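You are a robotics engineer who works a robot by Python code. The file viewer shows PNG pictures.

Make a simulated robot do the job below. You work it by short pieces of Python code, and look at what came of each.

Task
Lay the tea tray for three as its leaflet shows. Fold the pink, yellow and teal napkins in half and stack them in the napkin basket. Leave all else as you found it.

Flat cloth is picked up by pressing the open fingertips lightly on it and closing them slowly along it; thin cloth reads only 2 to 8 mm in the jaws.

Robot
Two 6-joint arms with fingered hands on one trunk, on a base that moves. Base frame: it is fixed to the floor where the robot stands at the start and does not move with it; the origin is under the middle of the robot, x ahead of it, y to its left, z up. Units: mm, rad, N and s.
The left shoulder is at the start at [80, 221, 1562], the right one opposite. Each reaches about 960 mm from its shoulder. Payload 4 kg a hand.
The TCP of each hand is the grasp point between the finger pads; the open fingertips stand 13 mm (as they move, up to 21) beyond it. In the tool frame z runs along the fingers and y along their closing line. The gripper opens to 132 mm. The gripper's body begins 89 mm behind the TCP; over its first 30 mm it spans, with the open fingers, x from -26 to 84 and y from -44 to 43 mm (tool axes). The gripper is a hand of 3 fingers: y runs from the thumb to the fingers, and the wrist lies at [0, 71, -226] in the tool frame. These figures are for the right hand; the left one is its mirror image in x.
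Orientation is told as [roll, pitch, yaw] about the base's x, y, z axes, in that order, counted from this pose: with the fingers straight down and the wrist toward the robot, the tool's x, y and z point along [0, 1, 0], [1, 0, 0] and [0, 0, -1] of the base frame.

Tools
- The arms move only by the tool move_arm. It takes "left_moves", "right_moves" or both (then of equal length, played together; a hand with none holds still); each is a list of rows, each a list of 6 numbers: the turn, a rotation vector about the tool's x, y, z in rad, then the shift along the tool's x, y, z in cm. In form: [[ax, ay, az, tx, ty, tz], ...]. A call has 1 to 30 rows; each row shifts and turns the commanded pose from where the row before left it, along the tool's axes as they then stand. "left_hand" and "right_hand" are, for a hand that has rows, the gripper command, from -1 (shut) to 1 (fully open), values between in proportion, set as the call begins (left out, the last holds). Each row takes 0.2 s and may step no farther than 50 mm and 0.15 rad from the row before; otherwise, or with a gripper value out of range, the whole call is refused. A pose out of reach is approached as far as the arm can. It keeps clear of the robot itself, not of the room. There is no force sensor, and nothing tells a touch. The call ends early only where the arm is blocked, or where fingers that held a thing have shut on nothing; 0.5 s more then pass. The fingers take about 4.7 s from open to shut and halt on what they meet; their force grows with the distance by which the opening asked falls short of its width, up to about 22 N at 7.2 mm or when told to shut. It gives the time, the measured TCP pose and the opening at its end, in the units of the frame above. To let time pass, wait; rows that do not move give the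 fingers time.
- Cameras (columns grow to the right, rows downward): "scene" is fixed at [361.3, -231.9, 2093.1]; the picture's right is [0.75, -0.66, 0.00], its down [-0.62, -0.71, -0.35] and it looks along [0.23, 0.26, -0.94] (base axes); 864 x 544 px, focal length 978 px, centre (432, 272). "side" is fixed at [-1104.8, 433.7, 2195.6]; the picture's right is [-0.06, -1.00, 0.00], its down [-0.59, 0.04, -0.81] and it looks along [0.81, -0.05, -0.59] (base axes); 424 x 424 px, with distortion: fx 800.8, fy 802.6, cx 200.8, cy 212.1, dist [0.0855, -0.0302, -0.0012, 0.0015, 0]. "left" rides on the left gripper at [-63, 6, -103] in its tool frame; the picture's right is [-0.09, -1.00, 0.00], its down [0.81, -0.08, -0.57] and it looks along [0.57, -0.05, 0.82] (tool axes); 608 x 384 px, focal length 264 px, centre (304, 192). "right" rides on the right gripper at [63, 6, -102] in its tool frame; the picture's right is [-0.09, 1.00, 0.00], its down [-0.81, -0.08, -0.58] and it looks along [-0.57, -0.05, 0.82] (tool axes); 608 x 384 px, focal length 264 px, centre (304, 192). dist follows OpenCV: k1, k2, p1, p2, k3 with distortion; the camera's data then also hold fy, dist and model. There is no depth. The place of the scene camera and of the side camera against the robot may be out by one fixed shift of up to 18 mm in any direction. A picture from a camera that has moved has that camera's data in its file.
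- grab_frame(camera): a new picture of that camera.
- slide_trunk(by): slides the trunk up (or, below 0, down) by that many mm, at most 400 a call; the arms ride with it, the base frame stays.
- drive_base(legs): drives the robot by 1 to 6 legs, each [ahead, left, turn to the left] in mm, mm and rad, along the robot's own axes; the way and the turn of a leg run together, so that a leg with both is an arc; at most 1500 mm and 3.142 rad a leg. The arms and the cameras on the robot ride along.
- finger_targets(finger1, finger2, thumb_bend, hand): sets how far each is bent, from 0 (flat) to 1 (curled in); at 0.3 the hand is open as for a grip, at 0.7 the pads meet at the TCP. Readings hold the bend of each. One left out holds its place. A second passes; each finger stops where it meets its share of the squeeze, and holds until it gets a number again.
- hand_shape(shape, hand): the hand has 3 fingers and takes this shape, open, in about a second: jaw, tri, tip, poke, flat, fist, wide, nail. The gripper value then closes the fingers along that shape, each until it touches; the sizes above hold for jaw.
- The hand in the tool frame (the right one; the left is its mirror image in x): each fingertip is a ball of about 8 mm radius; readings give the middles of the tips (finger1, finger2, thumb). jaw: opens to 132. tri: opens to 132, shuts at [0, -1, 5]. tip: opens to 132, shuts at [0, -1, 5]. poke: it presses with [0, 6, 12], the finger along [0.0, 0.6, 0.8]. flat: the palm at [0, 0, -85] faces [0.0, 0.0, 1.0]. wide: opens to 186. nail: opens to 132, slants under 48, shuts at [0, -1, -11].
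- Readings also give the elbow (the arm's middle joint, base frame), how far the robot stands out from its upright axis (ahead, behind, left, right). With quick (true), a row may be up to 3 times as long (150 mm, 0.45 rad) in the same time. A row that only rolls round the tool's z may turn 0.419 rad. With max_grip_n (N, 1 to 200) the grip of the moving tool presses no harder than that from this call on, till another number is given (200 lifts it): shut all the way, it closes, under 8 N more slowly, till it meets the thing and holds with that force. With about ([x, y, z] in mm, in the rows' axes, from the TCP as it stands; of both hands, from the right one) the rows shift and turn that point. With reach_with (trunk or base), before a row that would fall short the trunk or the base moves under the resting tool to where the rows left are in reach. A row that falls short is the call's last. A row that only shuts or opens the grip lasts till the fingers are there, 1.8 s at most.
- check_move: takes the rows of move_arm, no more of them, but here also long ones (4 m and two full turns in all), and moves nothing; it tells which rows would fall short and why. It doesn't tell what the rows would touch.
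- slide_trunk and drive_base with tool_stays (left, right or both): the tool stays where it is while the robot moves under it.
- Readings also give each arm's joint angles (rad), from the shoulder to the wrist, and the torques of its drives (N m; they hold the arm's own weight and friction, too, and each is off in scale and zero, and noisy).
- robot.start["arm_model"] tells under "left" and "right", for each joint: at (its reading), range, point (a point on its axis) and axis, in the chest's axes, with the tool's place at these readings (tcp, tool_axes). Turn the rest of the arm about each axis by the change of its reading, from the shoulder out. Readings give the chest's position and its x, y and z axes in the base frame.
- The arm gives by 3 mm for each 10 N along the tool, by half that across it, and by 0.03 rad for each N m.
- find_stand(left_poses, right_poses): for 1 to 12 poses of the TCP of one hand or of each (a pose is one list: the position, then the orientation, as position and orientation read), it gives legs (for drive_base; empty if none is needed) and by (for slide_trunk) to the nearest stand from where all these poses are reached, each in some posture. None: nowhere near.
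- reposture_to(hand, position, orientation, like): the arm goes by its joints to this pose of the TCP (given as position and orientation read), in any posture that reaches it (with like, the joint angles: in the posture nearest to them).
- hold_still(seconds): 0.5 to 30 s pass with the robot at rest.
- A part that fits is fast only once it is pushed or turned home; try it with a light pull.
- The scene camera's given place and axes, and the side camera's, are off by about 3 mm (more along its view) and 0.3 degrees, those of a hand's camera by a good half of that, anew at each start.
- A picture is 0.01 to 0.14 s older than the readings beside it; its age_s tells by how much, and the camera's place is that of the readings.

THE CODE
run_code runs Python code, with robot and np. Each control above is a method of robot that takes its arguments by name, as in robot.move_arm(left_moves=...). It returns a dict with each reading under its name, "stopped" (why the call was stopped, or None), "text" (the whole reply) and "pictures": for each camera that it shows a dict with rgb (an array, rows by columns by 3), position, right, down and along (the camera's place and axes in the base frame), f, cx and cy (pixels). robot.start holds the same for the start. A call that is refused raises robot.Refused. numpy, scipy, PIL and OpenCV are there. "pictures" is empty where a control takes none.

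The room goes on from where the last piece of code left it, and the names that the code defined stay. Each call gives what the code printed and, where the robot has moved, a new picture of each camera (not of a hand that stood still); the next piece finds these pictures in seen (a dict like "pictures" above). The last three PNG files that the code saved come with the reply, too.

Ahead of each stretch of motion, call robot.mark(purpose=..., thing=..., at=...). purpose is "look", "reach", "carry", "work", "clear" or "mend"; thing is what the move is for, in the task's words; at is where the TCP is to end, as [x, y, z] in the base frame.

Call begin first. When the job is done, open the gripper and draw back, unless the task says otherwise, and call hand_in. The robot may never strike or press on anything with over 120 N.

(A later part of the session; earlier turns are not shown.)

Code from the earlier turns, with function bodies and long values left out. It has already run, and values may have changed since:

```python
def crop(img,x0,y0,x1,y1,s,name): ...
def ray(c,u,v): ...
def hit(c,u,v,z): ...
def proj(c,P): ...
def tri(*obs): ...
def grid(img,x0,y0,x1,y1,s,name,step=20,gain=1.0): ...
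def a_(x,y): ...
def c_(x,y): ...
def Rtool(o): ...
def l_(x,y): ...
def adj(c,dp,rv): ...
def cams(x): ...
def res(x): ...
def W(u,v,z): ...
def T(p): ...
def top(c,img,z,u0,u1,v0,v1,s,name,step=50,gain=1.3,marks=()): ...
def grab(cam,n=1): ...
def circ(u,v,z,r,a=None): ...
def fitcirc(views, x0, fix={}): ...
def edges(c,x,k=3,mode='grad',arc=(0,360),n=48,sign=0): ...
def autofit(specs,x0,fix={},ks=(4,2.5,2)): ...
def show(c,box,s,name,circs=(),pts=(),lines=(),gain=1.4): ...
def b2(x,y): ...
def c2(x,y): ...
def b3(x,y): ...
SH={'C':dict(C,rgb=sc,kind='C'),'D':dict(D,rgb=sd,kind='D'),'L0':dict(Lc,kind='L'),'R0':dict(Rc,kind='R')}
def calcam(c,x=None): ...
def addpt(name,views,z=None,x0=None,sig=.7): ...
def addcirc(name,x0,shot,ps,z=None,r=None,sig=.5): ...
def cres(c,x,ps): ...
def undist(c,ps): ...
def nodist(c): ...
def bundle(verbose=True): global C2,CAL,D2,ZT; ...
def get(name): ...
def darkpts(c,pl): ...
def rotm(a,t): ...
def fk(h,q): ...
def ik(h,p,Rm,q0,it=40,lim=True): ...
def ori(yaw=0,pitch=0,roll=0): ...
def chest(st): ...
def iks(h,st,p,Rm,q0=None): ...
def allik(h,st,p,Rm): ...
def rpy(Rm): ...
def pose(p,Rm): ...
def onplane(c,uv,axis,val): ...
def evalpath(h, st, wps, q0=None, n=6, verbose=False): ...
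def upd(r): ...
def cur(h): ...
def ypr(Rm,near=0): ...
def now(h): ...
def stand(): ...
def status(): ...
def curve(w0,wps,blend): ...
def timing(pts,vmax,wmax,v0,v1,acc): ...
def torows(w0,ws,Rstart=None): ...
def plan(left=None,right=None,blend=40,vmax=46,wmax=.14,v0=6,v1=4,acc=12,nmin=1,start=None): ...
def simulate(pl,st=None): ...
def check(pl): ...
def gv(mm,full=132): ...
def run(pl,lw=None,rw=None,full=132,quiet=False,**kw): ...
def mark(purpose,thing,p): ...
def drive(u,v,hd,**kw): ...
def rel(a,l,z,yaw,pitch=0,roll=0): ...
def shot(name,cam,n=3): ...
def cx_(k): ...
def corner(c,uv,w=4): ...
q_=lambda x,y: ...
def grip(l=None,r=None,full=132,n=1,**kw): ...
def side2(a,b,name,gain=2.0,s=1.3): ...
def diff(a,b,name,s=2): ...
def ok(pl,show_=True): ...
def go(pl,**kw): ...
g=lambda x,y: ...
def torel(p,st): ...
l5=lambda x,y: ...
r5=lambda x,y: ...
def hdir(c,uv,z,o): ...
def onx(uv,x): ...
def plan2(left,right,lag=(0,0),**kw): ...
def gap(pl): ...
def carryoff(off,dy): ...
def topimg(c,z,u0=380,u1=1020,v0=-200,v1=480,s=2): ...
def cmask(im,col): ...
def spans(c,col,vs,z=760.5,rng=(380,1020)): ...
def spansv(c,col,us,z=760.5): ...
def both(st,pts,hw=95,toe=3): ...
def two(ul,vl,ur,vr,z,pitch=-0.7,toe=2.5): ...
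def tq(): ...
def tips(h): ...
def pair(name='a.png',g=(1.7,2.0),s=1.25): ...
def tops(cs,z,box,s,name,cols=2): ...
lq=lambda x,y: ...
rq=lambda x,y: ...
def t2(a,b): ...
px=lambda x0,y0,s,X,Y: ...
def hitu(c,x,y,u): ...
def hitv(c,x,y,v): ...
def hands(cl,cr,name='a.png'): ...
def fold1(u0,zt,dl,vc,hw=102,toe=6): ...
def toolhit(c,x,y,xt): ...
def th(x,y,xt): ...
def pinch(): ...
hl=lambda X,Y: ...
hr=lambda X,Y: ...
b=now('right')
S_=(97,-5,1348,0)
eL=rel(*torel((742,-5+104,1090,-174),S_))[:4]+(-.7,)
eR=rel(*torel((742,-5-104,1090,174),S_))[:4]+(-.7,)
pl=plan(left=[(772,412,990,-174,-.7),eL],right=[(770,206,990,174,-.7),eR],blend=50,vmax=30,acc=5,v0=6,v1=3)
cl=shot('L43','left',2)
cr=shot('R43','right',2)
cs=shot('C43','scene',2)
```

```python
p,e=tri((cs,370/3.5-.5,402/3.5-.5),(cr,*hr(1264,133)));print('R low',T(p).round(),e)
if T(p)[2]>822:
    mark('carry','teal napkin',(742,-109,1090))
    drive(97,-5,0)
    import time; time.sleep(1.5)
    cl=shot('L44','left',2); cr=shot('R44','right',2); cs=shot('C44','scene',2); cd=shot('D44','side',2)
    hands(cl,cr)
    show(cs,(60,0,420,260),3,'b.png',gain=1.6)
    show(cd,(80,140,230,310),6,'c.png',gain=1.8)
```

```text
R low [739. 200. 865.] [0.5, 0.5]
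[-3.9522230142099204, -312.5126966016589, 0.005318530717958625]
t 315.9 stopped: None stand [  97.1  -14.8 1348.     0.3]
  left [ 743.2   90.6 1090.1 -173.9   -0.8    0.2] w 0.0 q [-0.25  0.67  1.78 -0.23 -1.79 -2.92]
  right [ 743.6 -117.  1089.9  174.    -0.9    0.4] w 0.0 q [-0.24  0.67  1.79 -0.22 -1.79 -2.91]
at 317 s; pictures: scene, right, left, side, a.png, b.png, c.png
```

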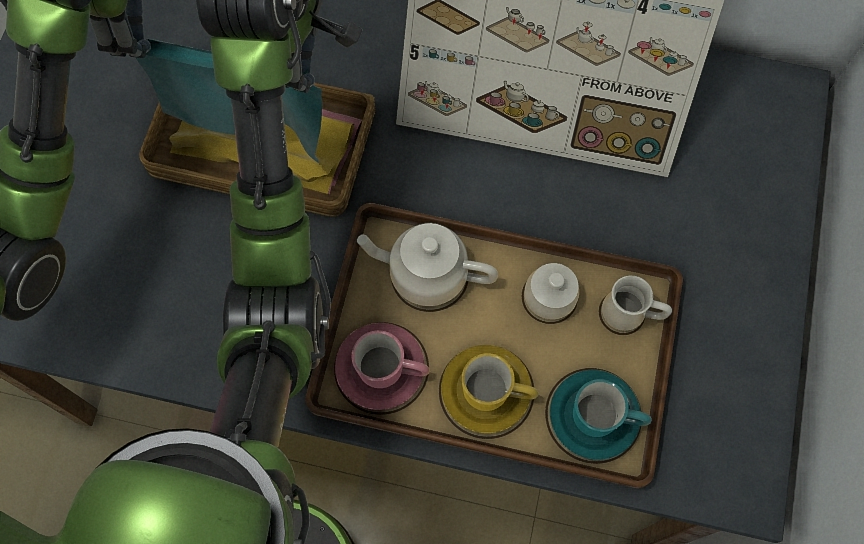

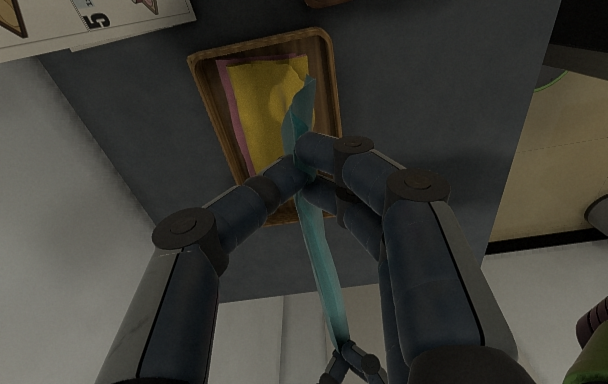

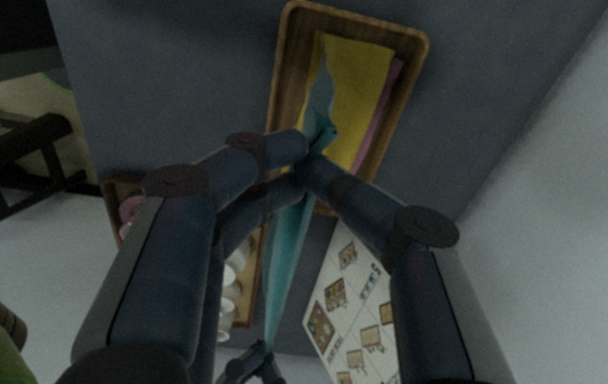

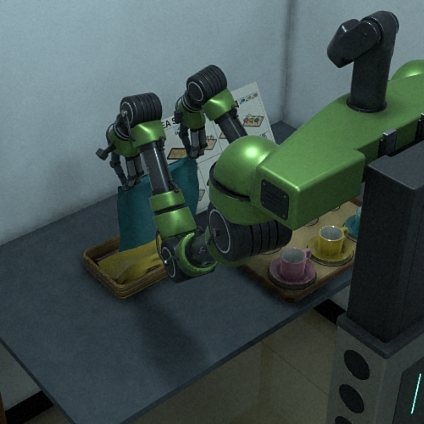

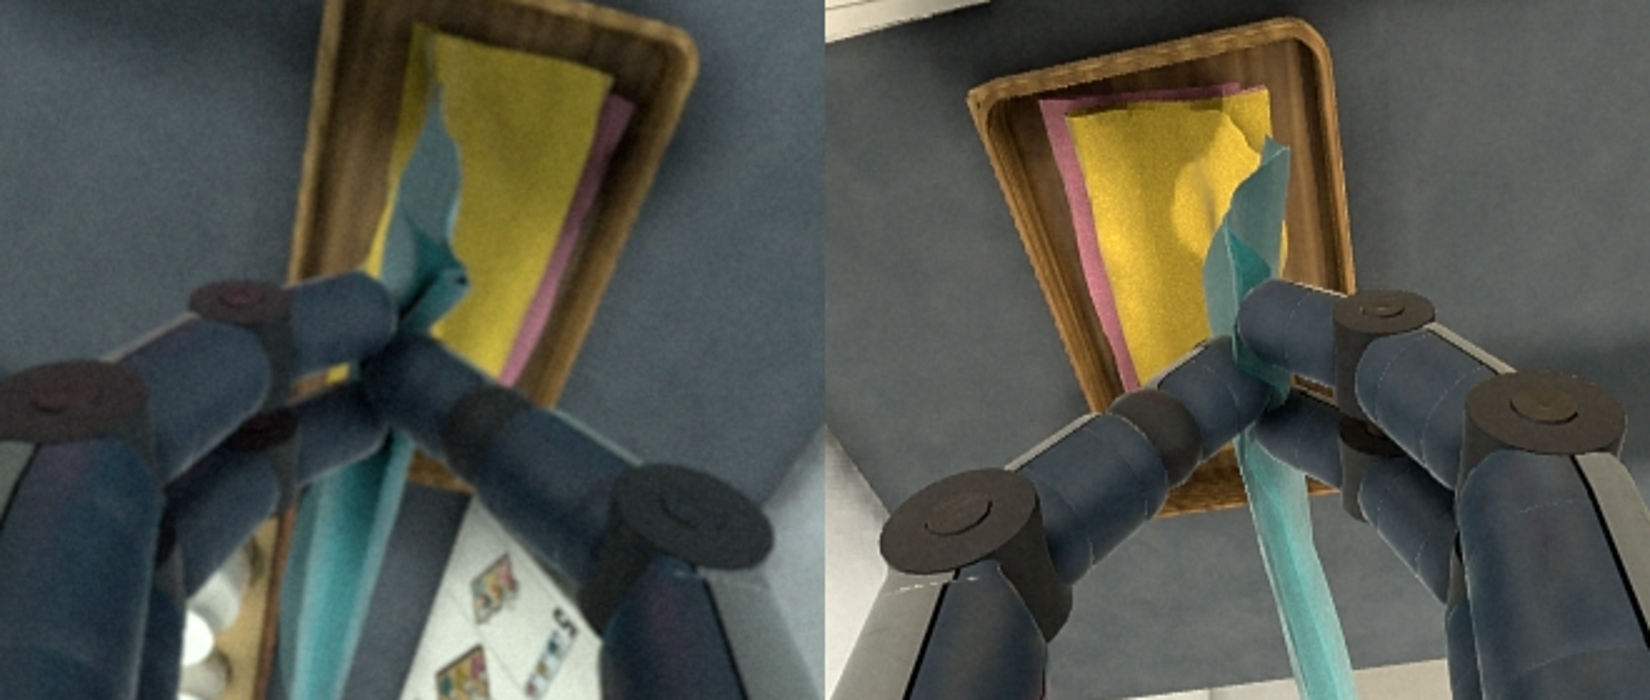

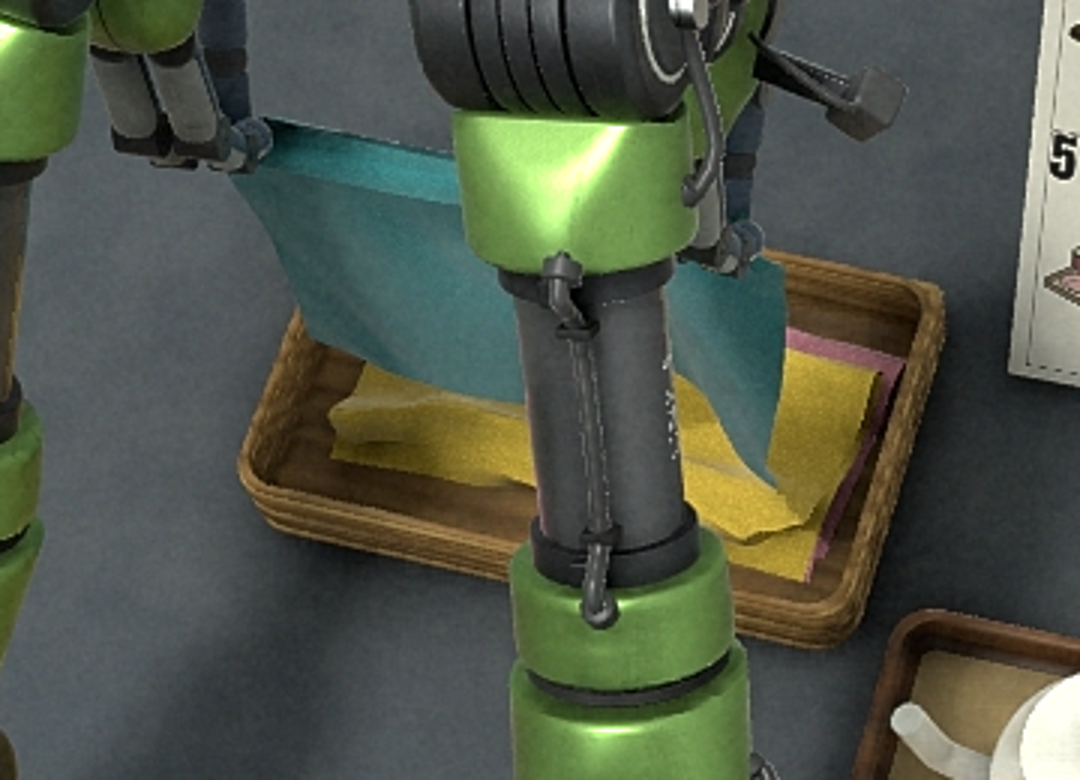

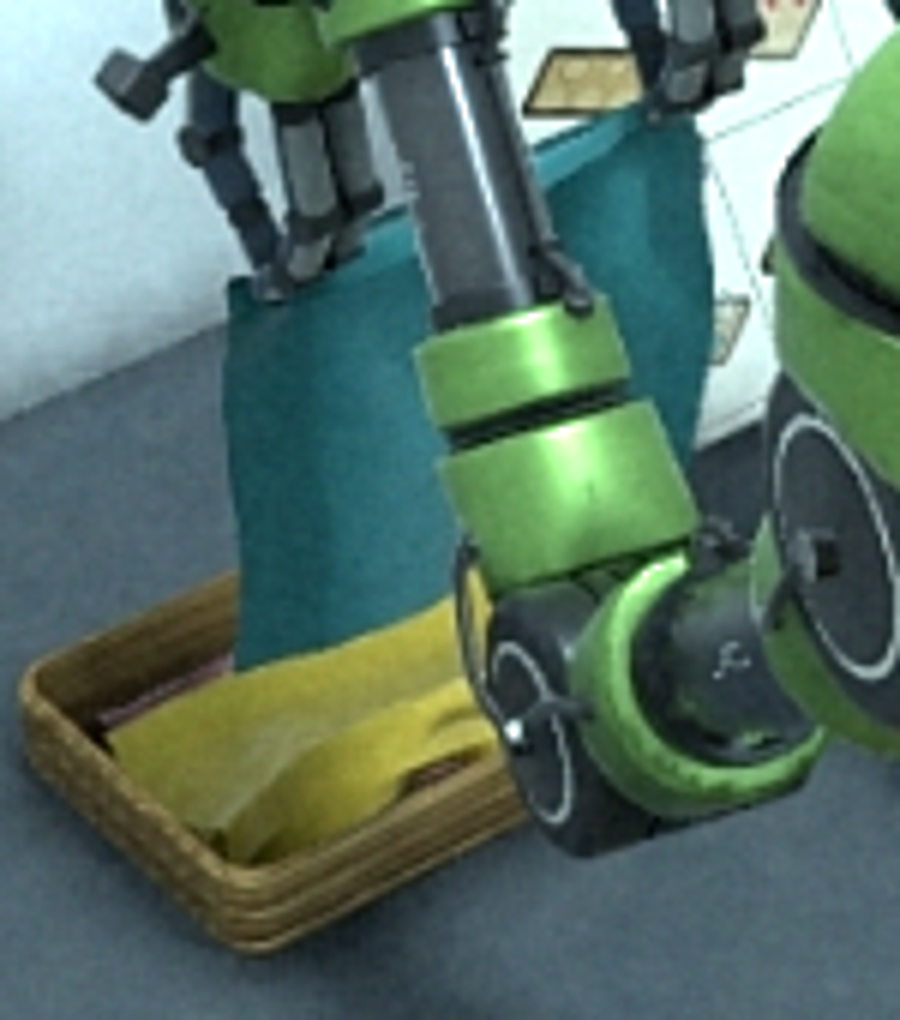

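```python
p,e=tri((cs,*px(60,0,3,783,492)),(cr,*hr(1268,135)));print('R low',T(p).round(),e)
p,e=tri((cs,*px(60,0,3,308,337)),(cl,*hl(438,85)),(cd,*px(80,140,6,234,672)));print('L low',T(p).round(),e)
for X,Y in((380,368),(450,393),(520,403),(677,374),(730,440)): print((X,Y),[hitu(cs,*px(60,0,3,X,Y),u) for u in (735,750,765)])
for X,Y in((300,660),(380,630),(455,597)): print((X,Y),[hitu(cd,*px(80,140,6,X,Y),u) for u in (735,750,765)])
print(tips('left'),tips('right'))
# heights of the stack's hem
c33l=calcam(SH['L33']);c35=calcam(SH['C35'])
print('yellow left hem top',tri((c35,*px(130,45,4.5,178,417)),(c33l,351.5,86.5)))
```

```text
R low [ 735. -116.  860.] [2.1, 2.1]
L low [757. 119. 874.] [0.4, 0.5, 0.6]
(380, 368) [array([735.,  69., 902.]), array([750.,  82., 871.]), array([765.,  94., 839.])]
(450, 393) [array([735.,  38., 891.]), array([750.,  50., 859.]), array([765.,  62., 828.])]
(520, 403) [array([735.,   4., 896.]), array([750.,  14., 864.]), array([765.,  25., 833.])]
(677, 374) [array([735., -80., 957.]), array([750., -72., 927.]), array([765., -63., 897.])]
(730, 440) [array([735., -97., 903.]), array([750., -89., 871.]), array([765., -81., 840.])]
(300, 660) [array([735.,  99., 885.]), array([750.,  90., 870.]), array([765.,  80., 856.])]
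(380, 630) [array([735.,  57., 879.]), array([750.,  46., 865.]), array([765.,  36., 850.])]
(455, 597) [array([735.,  15., 877.]), array([750.,   5., 862.]), array([765.,  -6., 848.])]
[[ 734.1  101.9 1084.5]
 [ 737.2   78.3 1083.8]
 [ 747.6   91.2 1086.2]] [[ 735.5 -128.6 1083.6]
 [ 737.1 -103.9 1083.8]
 [ 748.3 -118.2 1084.3]]
yellow left hem top (array([536.3, 552.3, 789.4]), [0.4, 0.4])
at 317 s; pictures: none, as the robot has not moved
```

```python
PL=[(738,1003),(787,968),(866,887)];PR=[(746,1008),(793,973),(866,892)]
pl=plan(left=[(u,98.5,z,-174,-.7) for u,z in PL],right=[(u,-109.5,z,174,-.7) for u,z in PR],blend=[12,30],vmax=22,acc=5,v0=5,v1=4)
mark('work','teal napkin',(866,-109.5,892))
go(pl)
cl=shot('L45','left',3); cr=shot('R45','right',3); cs=shot('C45','scene',3); cd=shot('D45','side',3)
tops([(cl,1.8),(cr,2.2),(cs,1.7),(cd,1.8)],777,(680,920,-180,190),2,'a.png')
```

```text
t 320.4 stopped: None stand [  97.1  -14.7 1348.     0.3]
  left [ 866.1   99.4  887.3 -173.8   -0.8    0.2] w 0.0 q [-0.19  0.76  0.97 -0.22 -1.07 -2.81]
  right [ 866.1 -108.   891.8  174.1   -0.7   -0. ] w 0.0 q [-0.21  0.76  0.98 -0.23 -1.08 -2.79]
at 321 s; pictures: scene, right, left, side, a.png
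```

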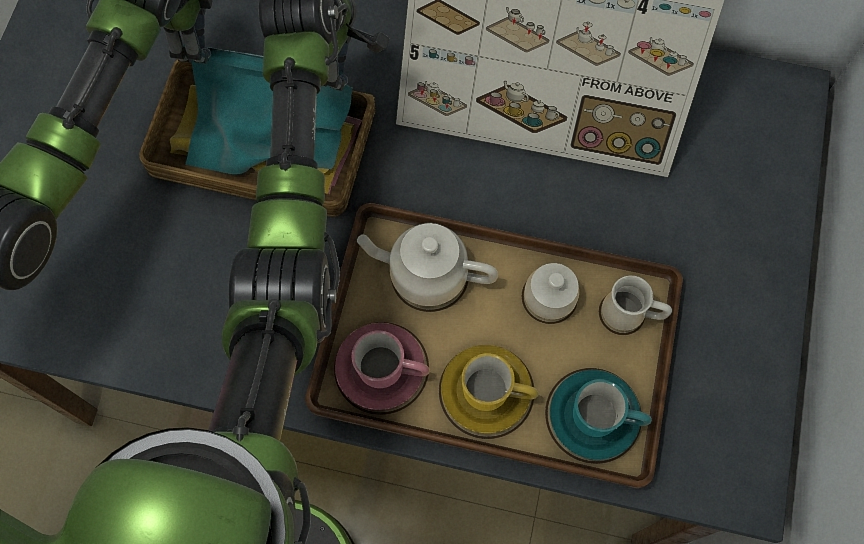

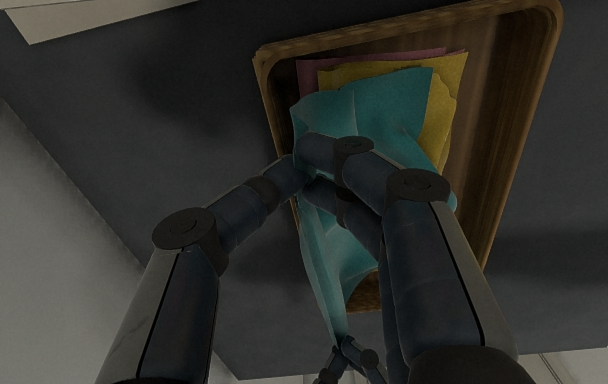

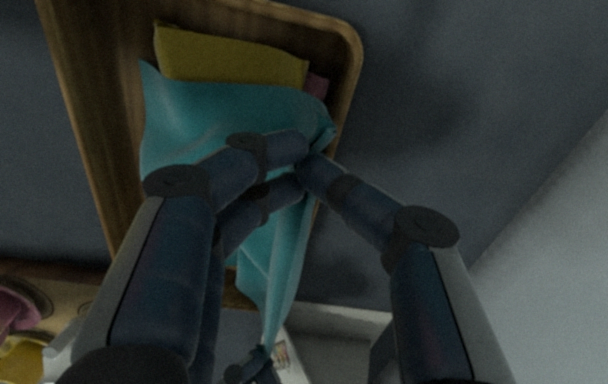

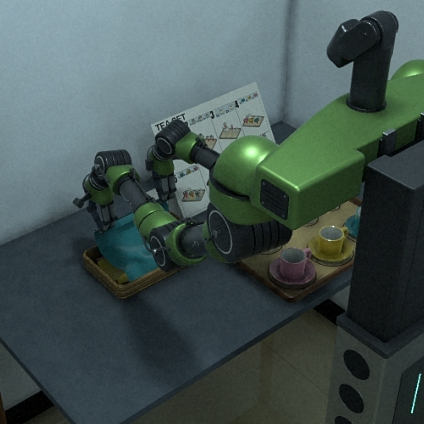

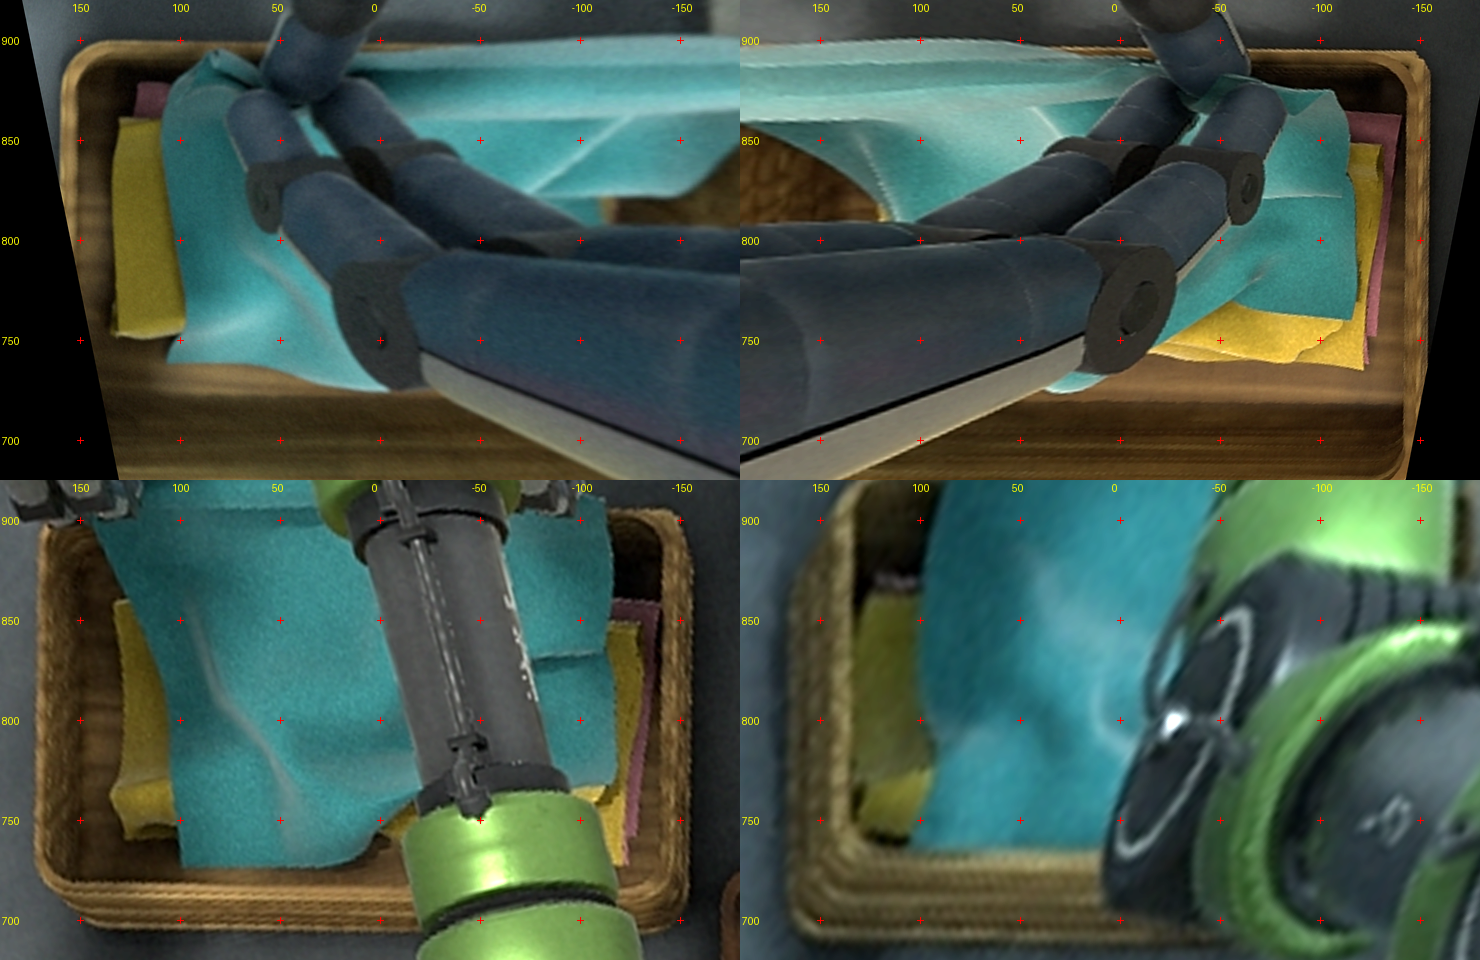

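```python
show(cr,(280,50,480,260),5,'a.png',gain=2.8)
show(cl,(120,30,350,330),3.6,'b.png',gain=2.0)
show(cs,(160,40,380,200),5,'c.png',gain=1.9)
```

```text
at 321 s; pictures: a.png, b.png, c.png
```

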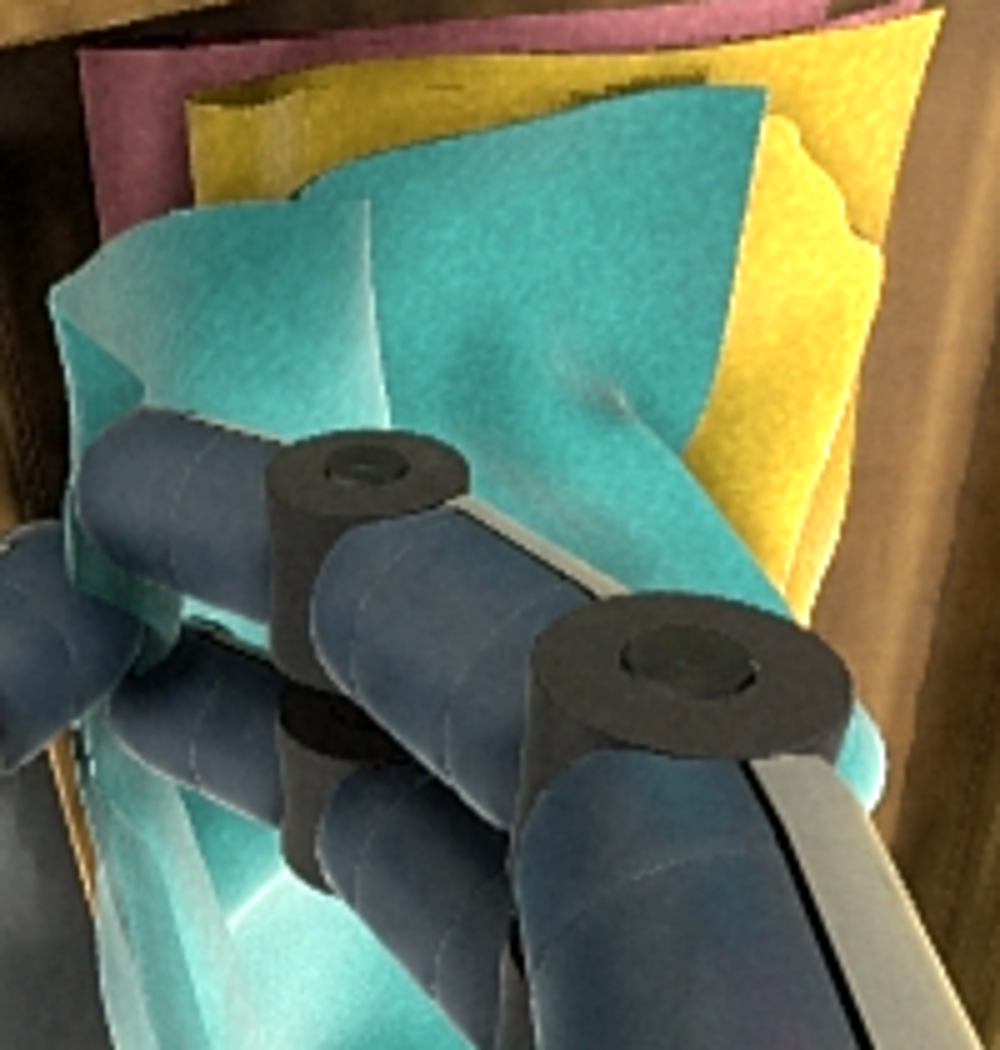

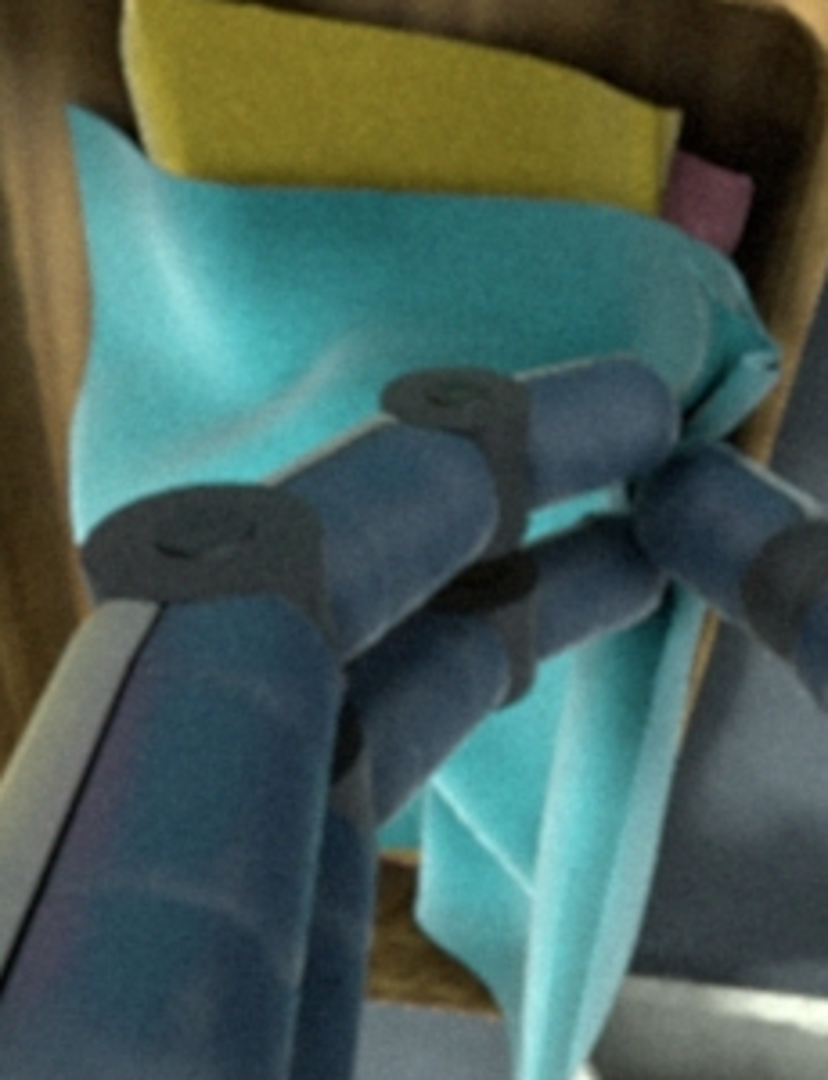

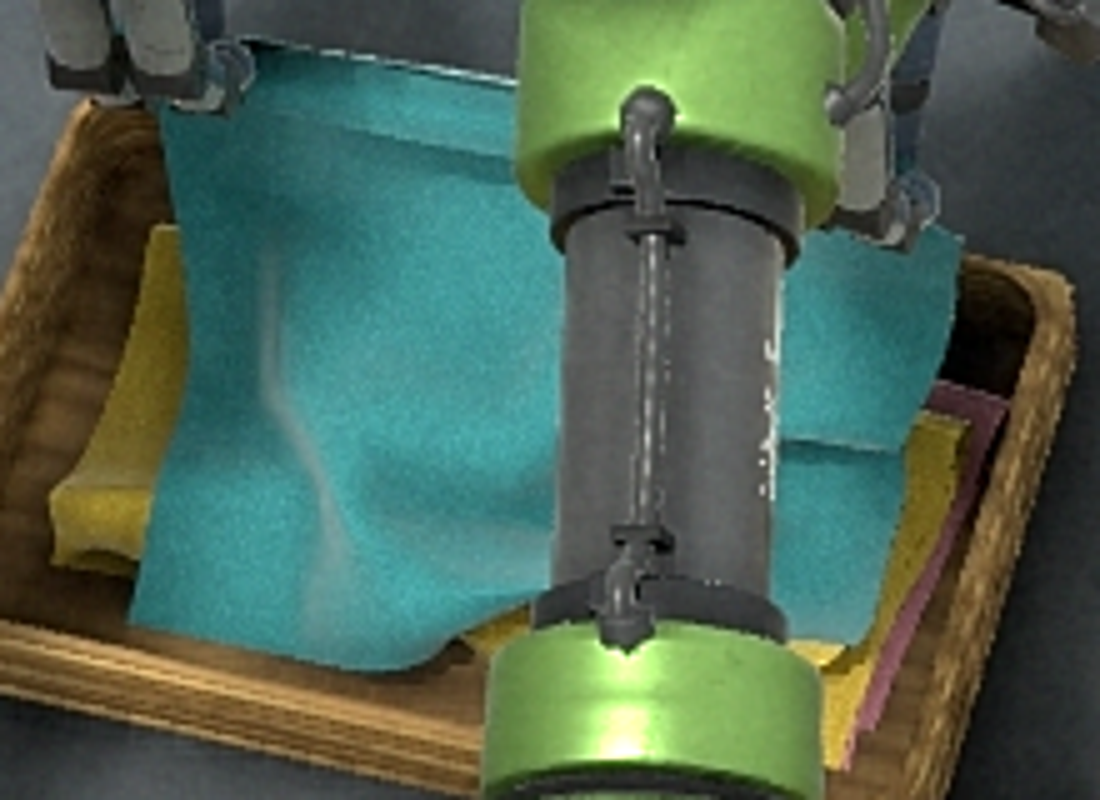

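```python
PL=[(790,975),(726,1026)];PR=[(796,978),(726,1026)]
pl=plan(left=[(u,100,z,-174,-.7) for u,z in PL],right=[(u,-109,z,174,-.7) for u,z in PR],blend=30,vmax=24,acc=4,v0=5,v1=2)
mark('mend','teal napkin',(726,-109,1026))
go(pl)
time.sleep(1)
cl=shot('L46','left',2); cr=shot('R46','right',2); cs=shot('C46','scene',2); cd=shot('D46','side',2)
hands(cl,cr)
show(cs,(100,20,400,230),3.6,'b.png',gain=1.7)
show(cd,(80,160,230,310),6,'c.png',gain=1.8)
```

```text
t 323.9 stopped: None stand [  97.1  -14.7 1348.     0.3]
  left [ 724.7  101.2 1025.  -174.3   -0.5    0.1] w 0.0 q [-0.24  0.52  1.83 -0.21 -1.68 -2.9 ]
  right [ 725.2 -108.5 1026.4  174.2   -0.6    0.1] w 0.0 q [-0.27  0.52  1.82 -0.24 -1.68 -2.88]
at 326 s; pictures: scene, right, left, side, a.png, b.png, c.png
```

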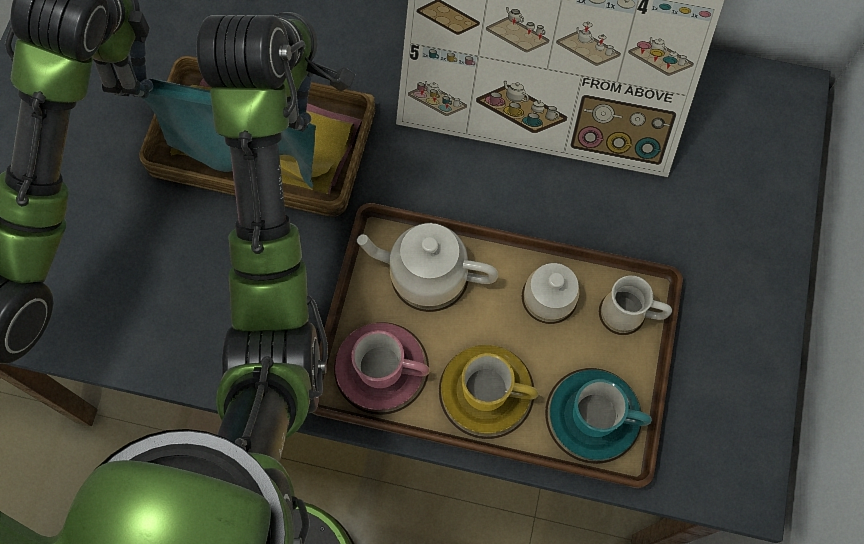

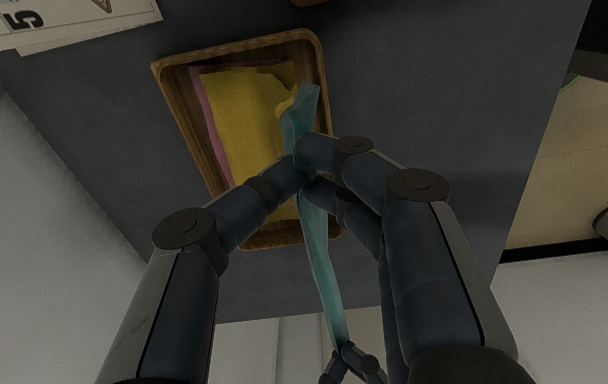

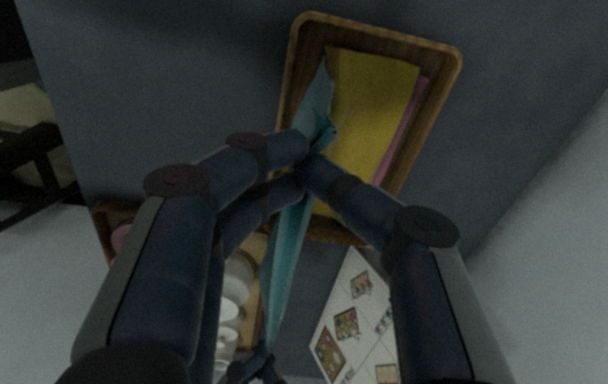

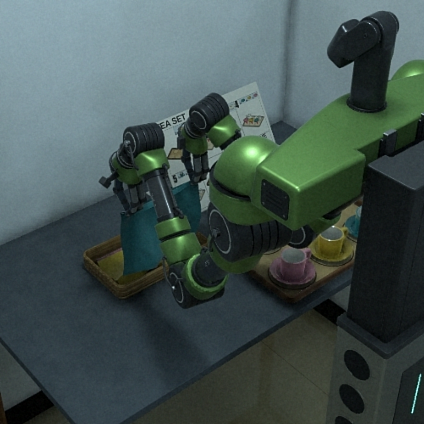

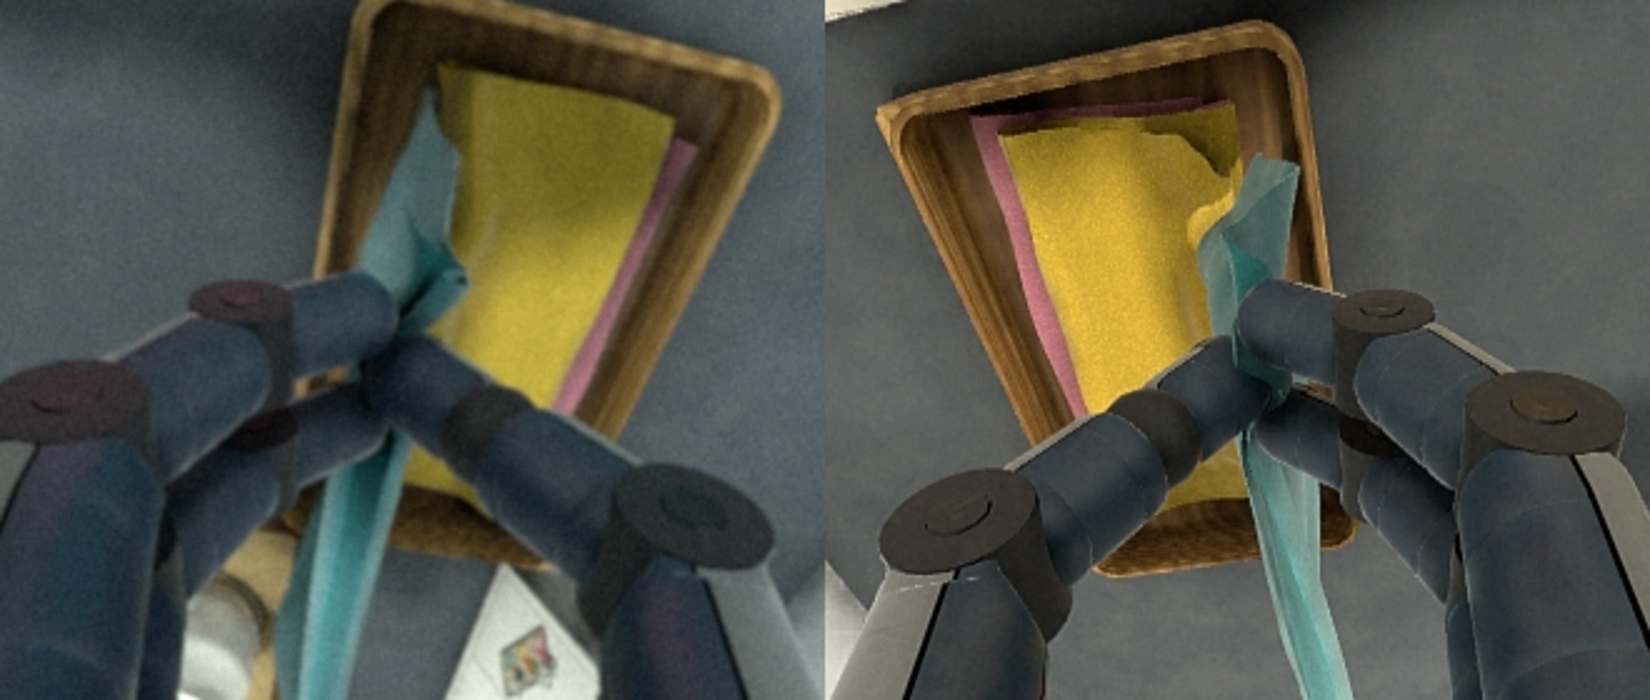

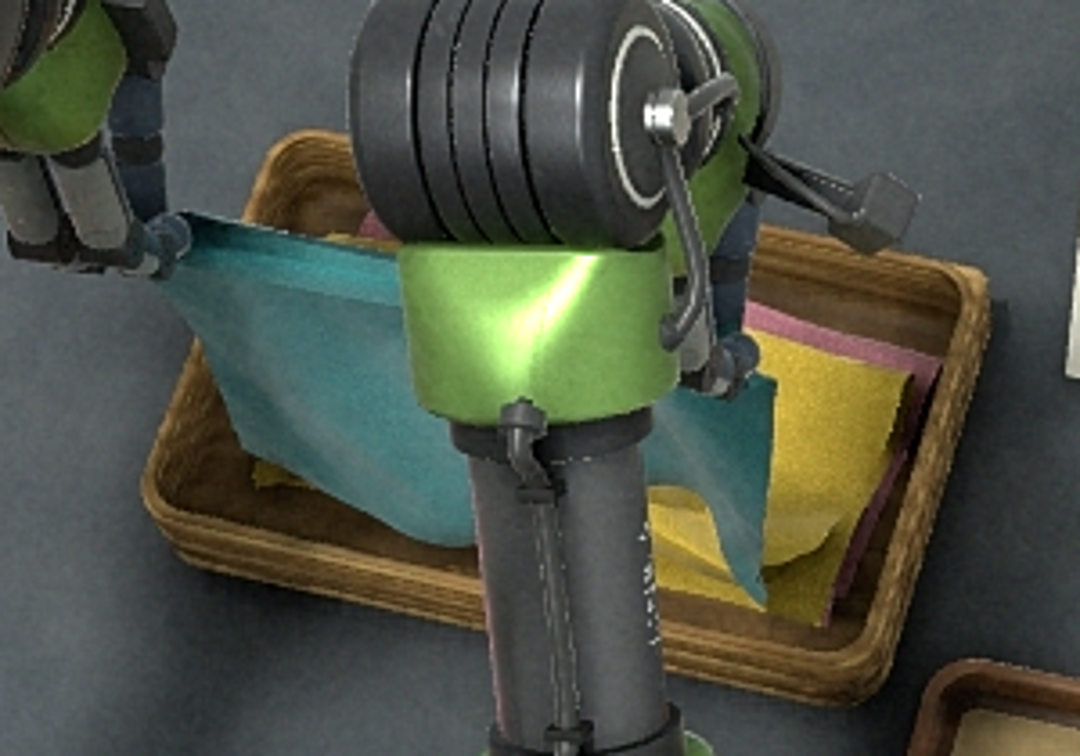

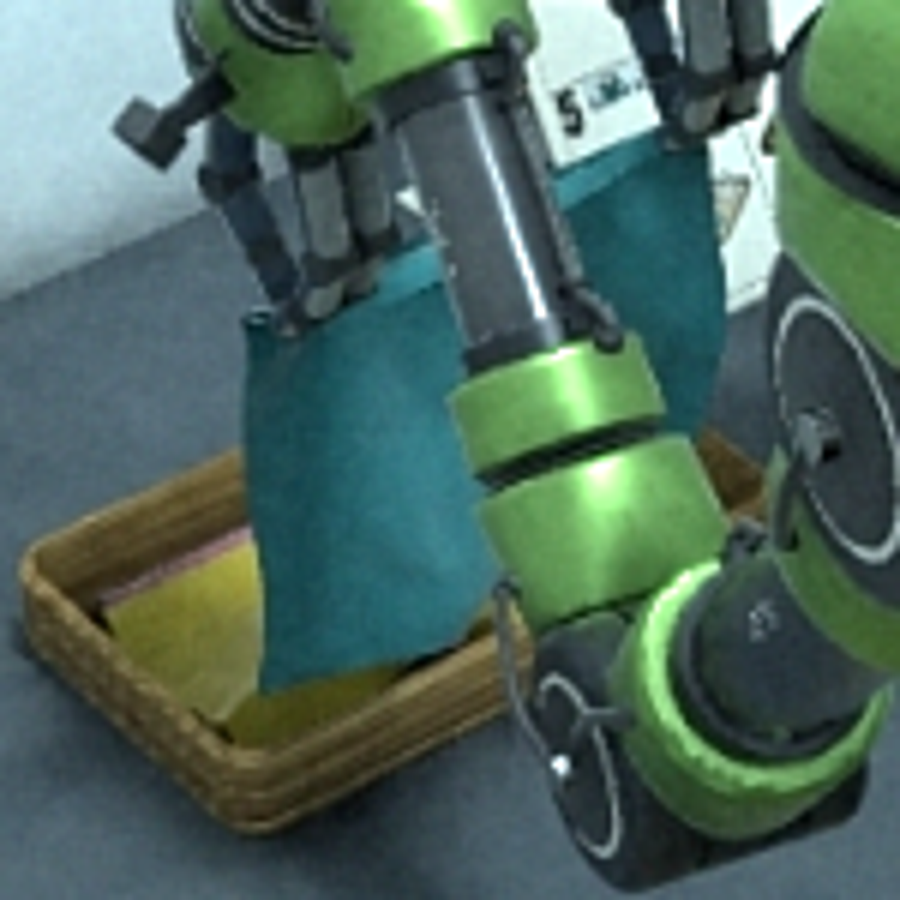

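```python
for q in ((1253,155),(1298,165)):
    p,e=tri((cs,*px(100,20,3.6,767,611)),(cr,*hr(*q)));print('R low',T(p).round(),e)
p,e=tri((cs,*px(100,20,3.6,243,448)),(cl,*hl(432,90)),(cd,*px(80,160,6,258,695)));print('L low',T(p).round(),e)
def hitz(c,x,y,z): return T(hit(c,x,y,z)).round()
for X,Y in((330,495),(400,535),(450,548),(650,485),(690,490),(712,510),(735,570)): print((X,Y),[hitz(cs,*px(100,20,3.6,X,Y),z) for z in (795,805)])
for X,Y in((330,680),(400,662),(460,640),(490,598)): print((X,Y),[hitz(cd,*px(80,160,6,X,Y),z) for z in (795,805)])
show(cr,(255,60,345,170),8,'a.png',gain=2.8)
```

```text
R low [726. -99. 784.] [1.0, 1.0]
R low [ 706. -106.  834.] [5.1, 5.1]
L low [739. 124. 807.] [0.6, 0.6, 0.4]
(330, 495) [array([732.,  87., 795.]), array([728.,  83., 805.])]
(400, 535) [array([721.,  53., 795.]), array([717.,  50., 805.])]
(450, 548) [array([720.,  32., 795.]), array([716.,  28., 805.])]
(650, 485) [array([766., -40., 795.]), array([761., -43., 805.])]
(690, 490) [array([767., -57., 795.]), array([763., -60., 805.])]
(712, 510) [array([761., -68., 795.]), array([756., -71., 805.])]
(735, 570) [array([736., -85., 795.]), array([732., -87., 805.])]
(330, 680) [array([739.,  86., 795.]), array([729.,  92., 805.])]
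(400, 662) [array([729.,  55., 795.]), array([719.,  61., 805.])]
(460, 640) [array([724.,  25., 795.]), array([714.,  32., 805.])]
(490, 598) [array([738.,  -4., 795.]), array([729.,   3., 805.])]
at 326 s; pictures: a.png
```

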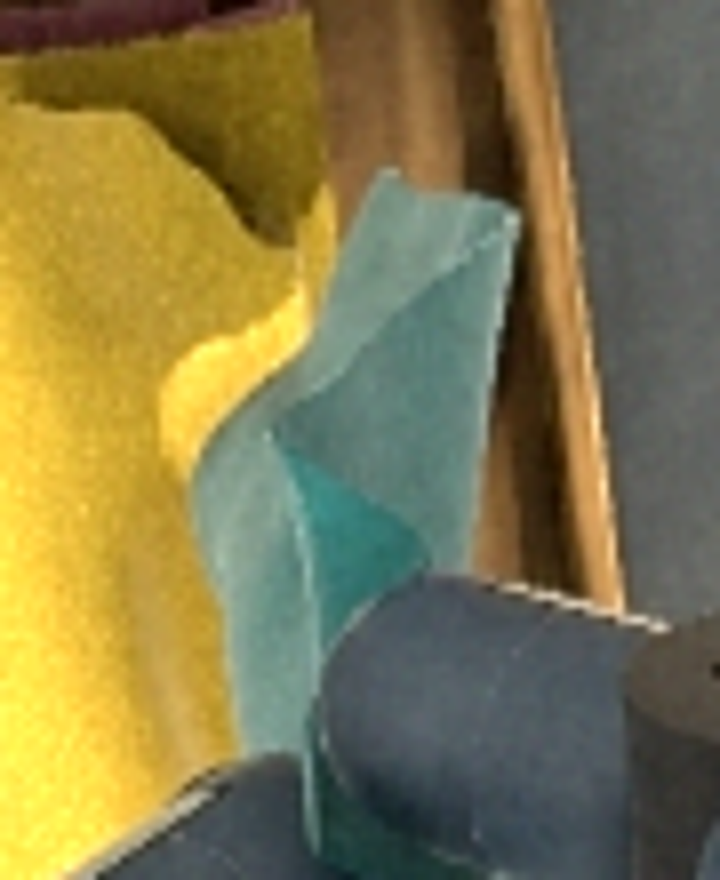

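```python
P=[(685,1052),(642,1040),(645,1010)]
pl=plan(left=[(u,100,z-4,-174,-.7) for u,z in P],right=[(u,-109,z,174,-.7) for u,z in P],blend=20,vmax=18,acc=4,v0=5,v1=3)
simulate(pl)
mark('mend','teal napkin',(740,-109,1003))
go(pl,quiet=True)
pl=plan(left=[(742,100,998,-174,-.7)],right=[(742,-109,1003,174,-.7)],vmax=16,acc=3,v0=4,v1=4)
go(pl)
cl=shot('L47','left',2); cr=shot('R47','right',2); cs=shot('C47','scene',2); cd=shot('D47','side',2)
hands(cl,cr)
show(cs,(100,20,400,230),3.6,'b.png',gain=1.7)
show(cd,(80,160,230,310),6,'c.png',gain=1.8)
```

```text
left 10 rows; margins [0.1, 0.09, 0.09, 0.09, 0.09, 0.1, 0.1, 0.11, 0.12, 0.12] max dq 0.05 q end [-0.28  0.33  2.07 -0.24 -1.75 -2.88]
right 10 rows; margins [0.13, 0.13, 0.12, 0.12, 0.12, 0.12, 0.13, 0.14, 0.14, 0.15] max dq 0.06 q end [-0.32  0.34  2.06 -0.27 -1.76 -2.85]
t 331.7 stopped: None stand [  97.1  -14.7 1348.     0.3]
  left [ 741.9   99.4  998.7 -173.8   -0.6   -0.2] w 0.0 q [-0.24  0.52  1.74 -0.21 -1.59 -2.88]
  right [ 742.3 -109.3 1002.5  174.2   -0.7    0.1] w 0.0 q [-0.26  0.52  1.74 -0.23 -1.6  -2.86]
at 332 s; pictures: scene, right, left, side, a.png, b.png, c.png
```

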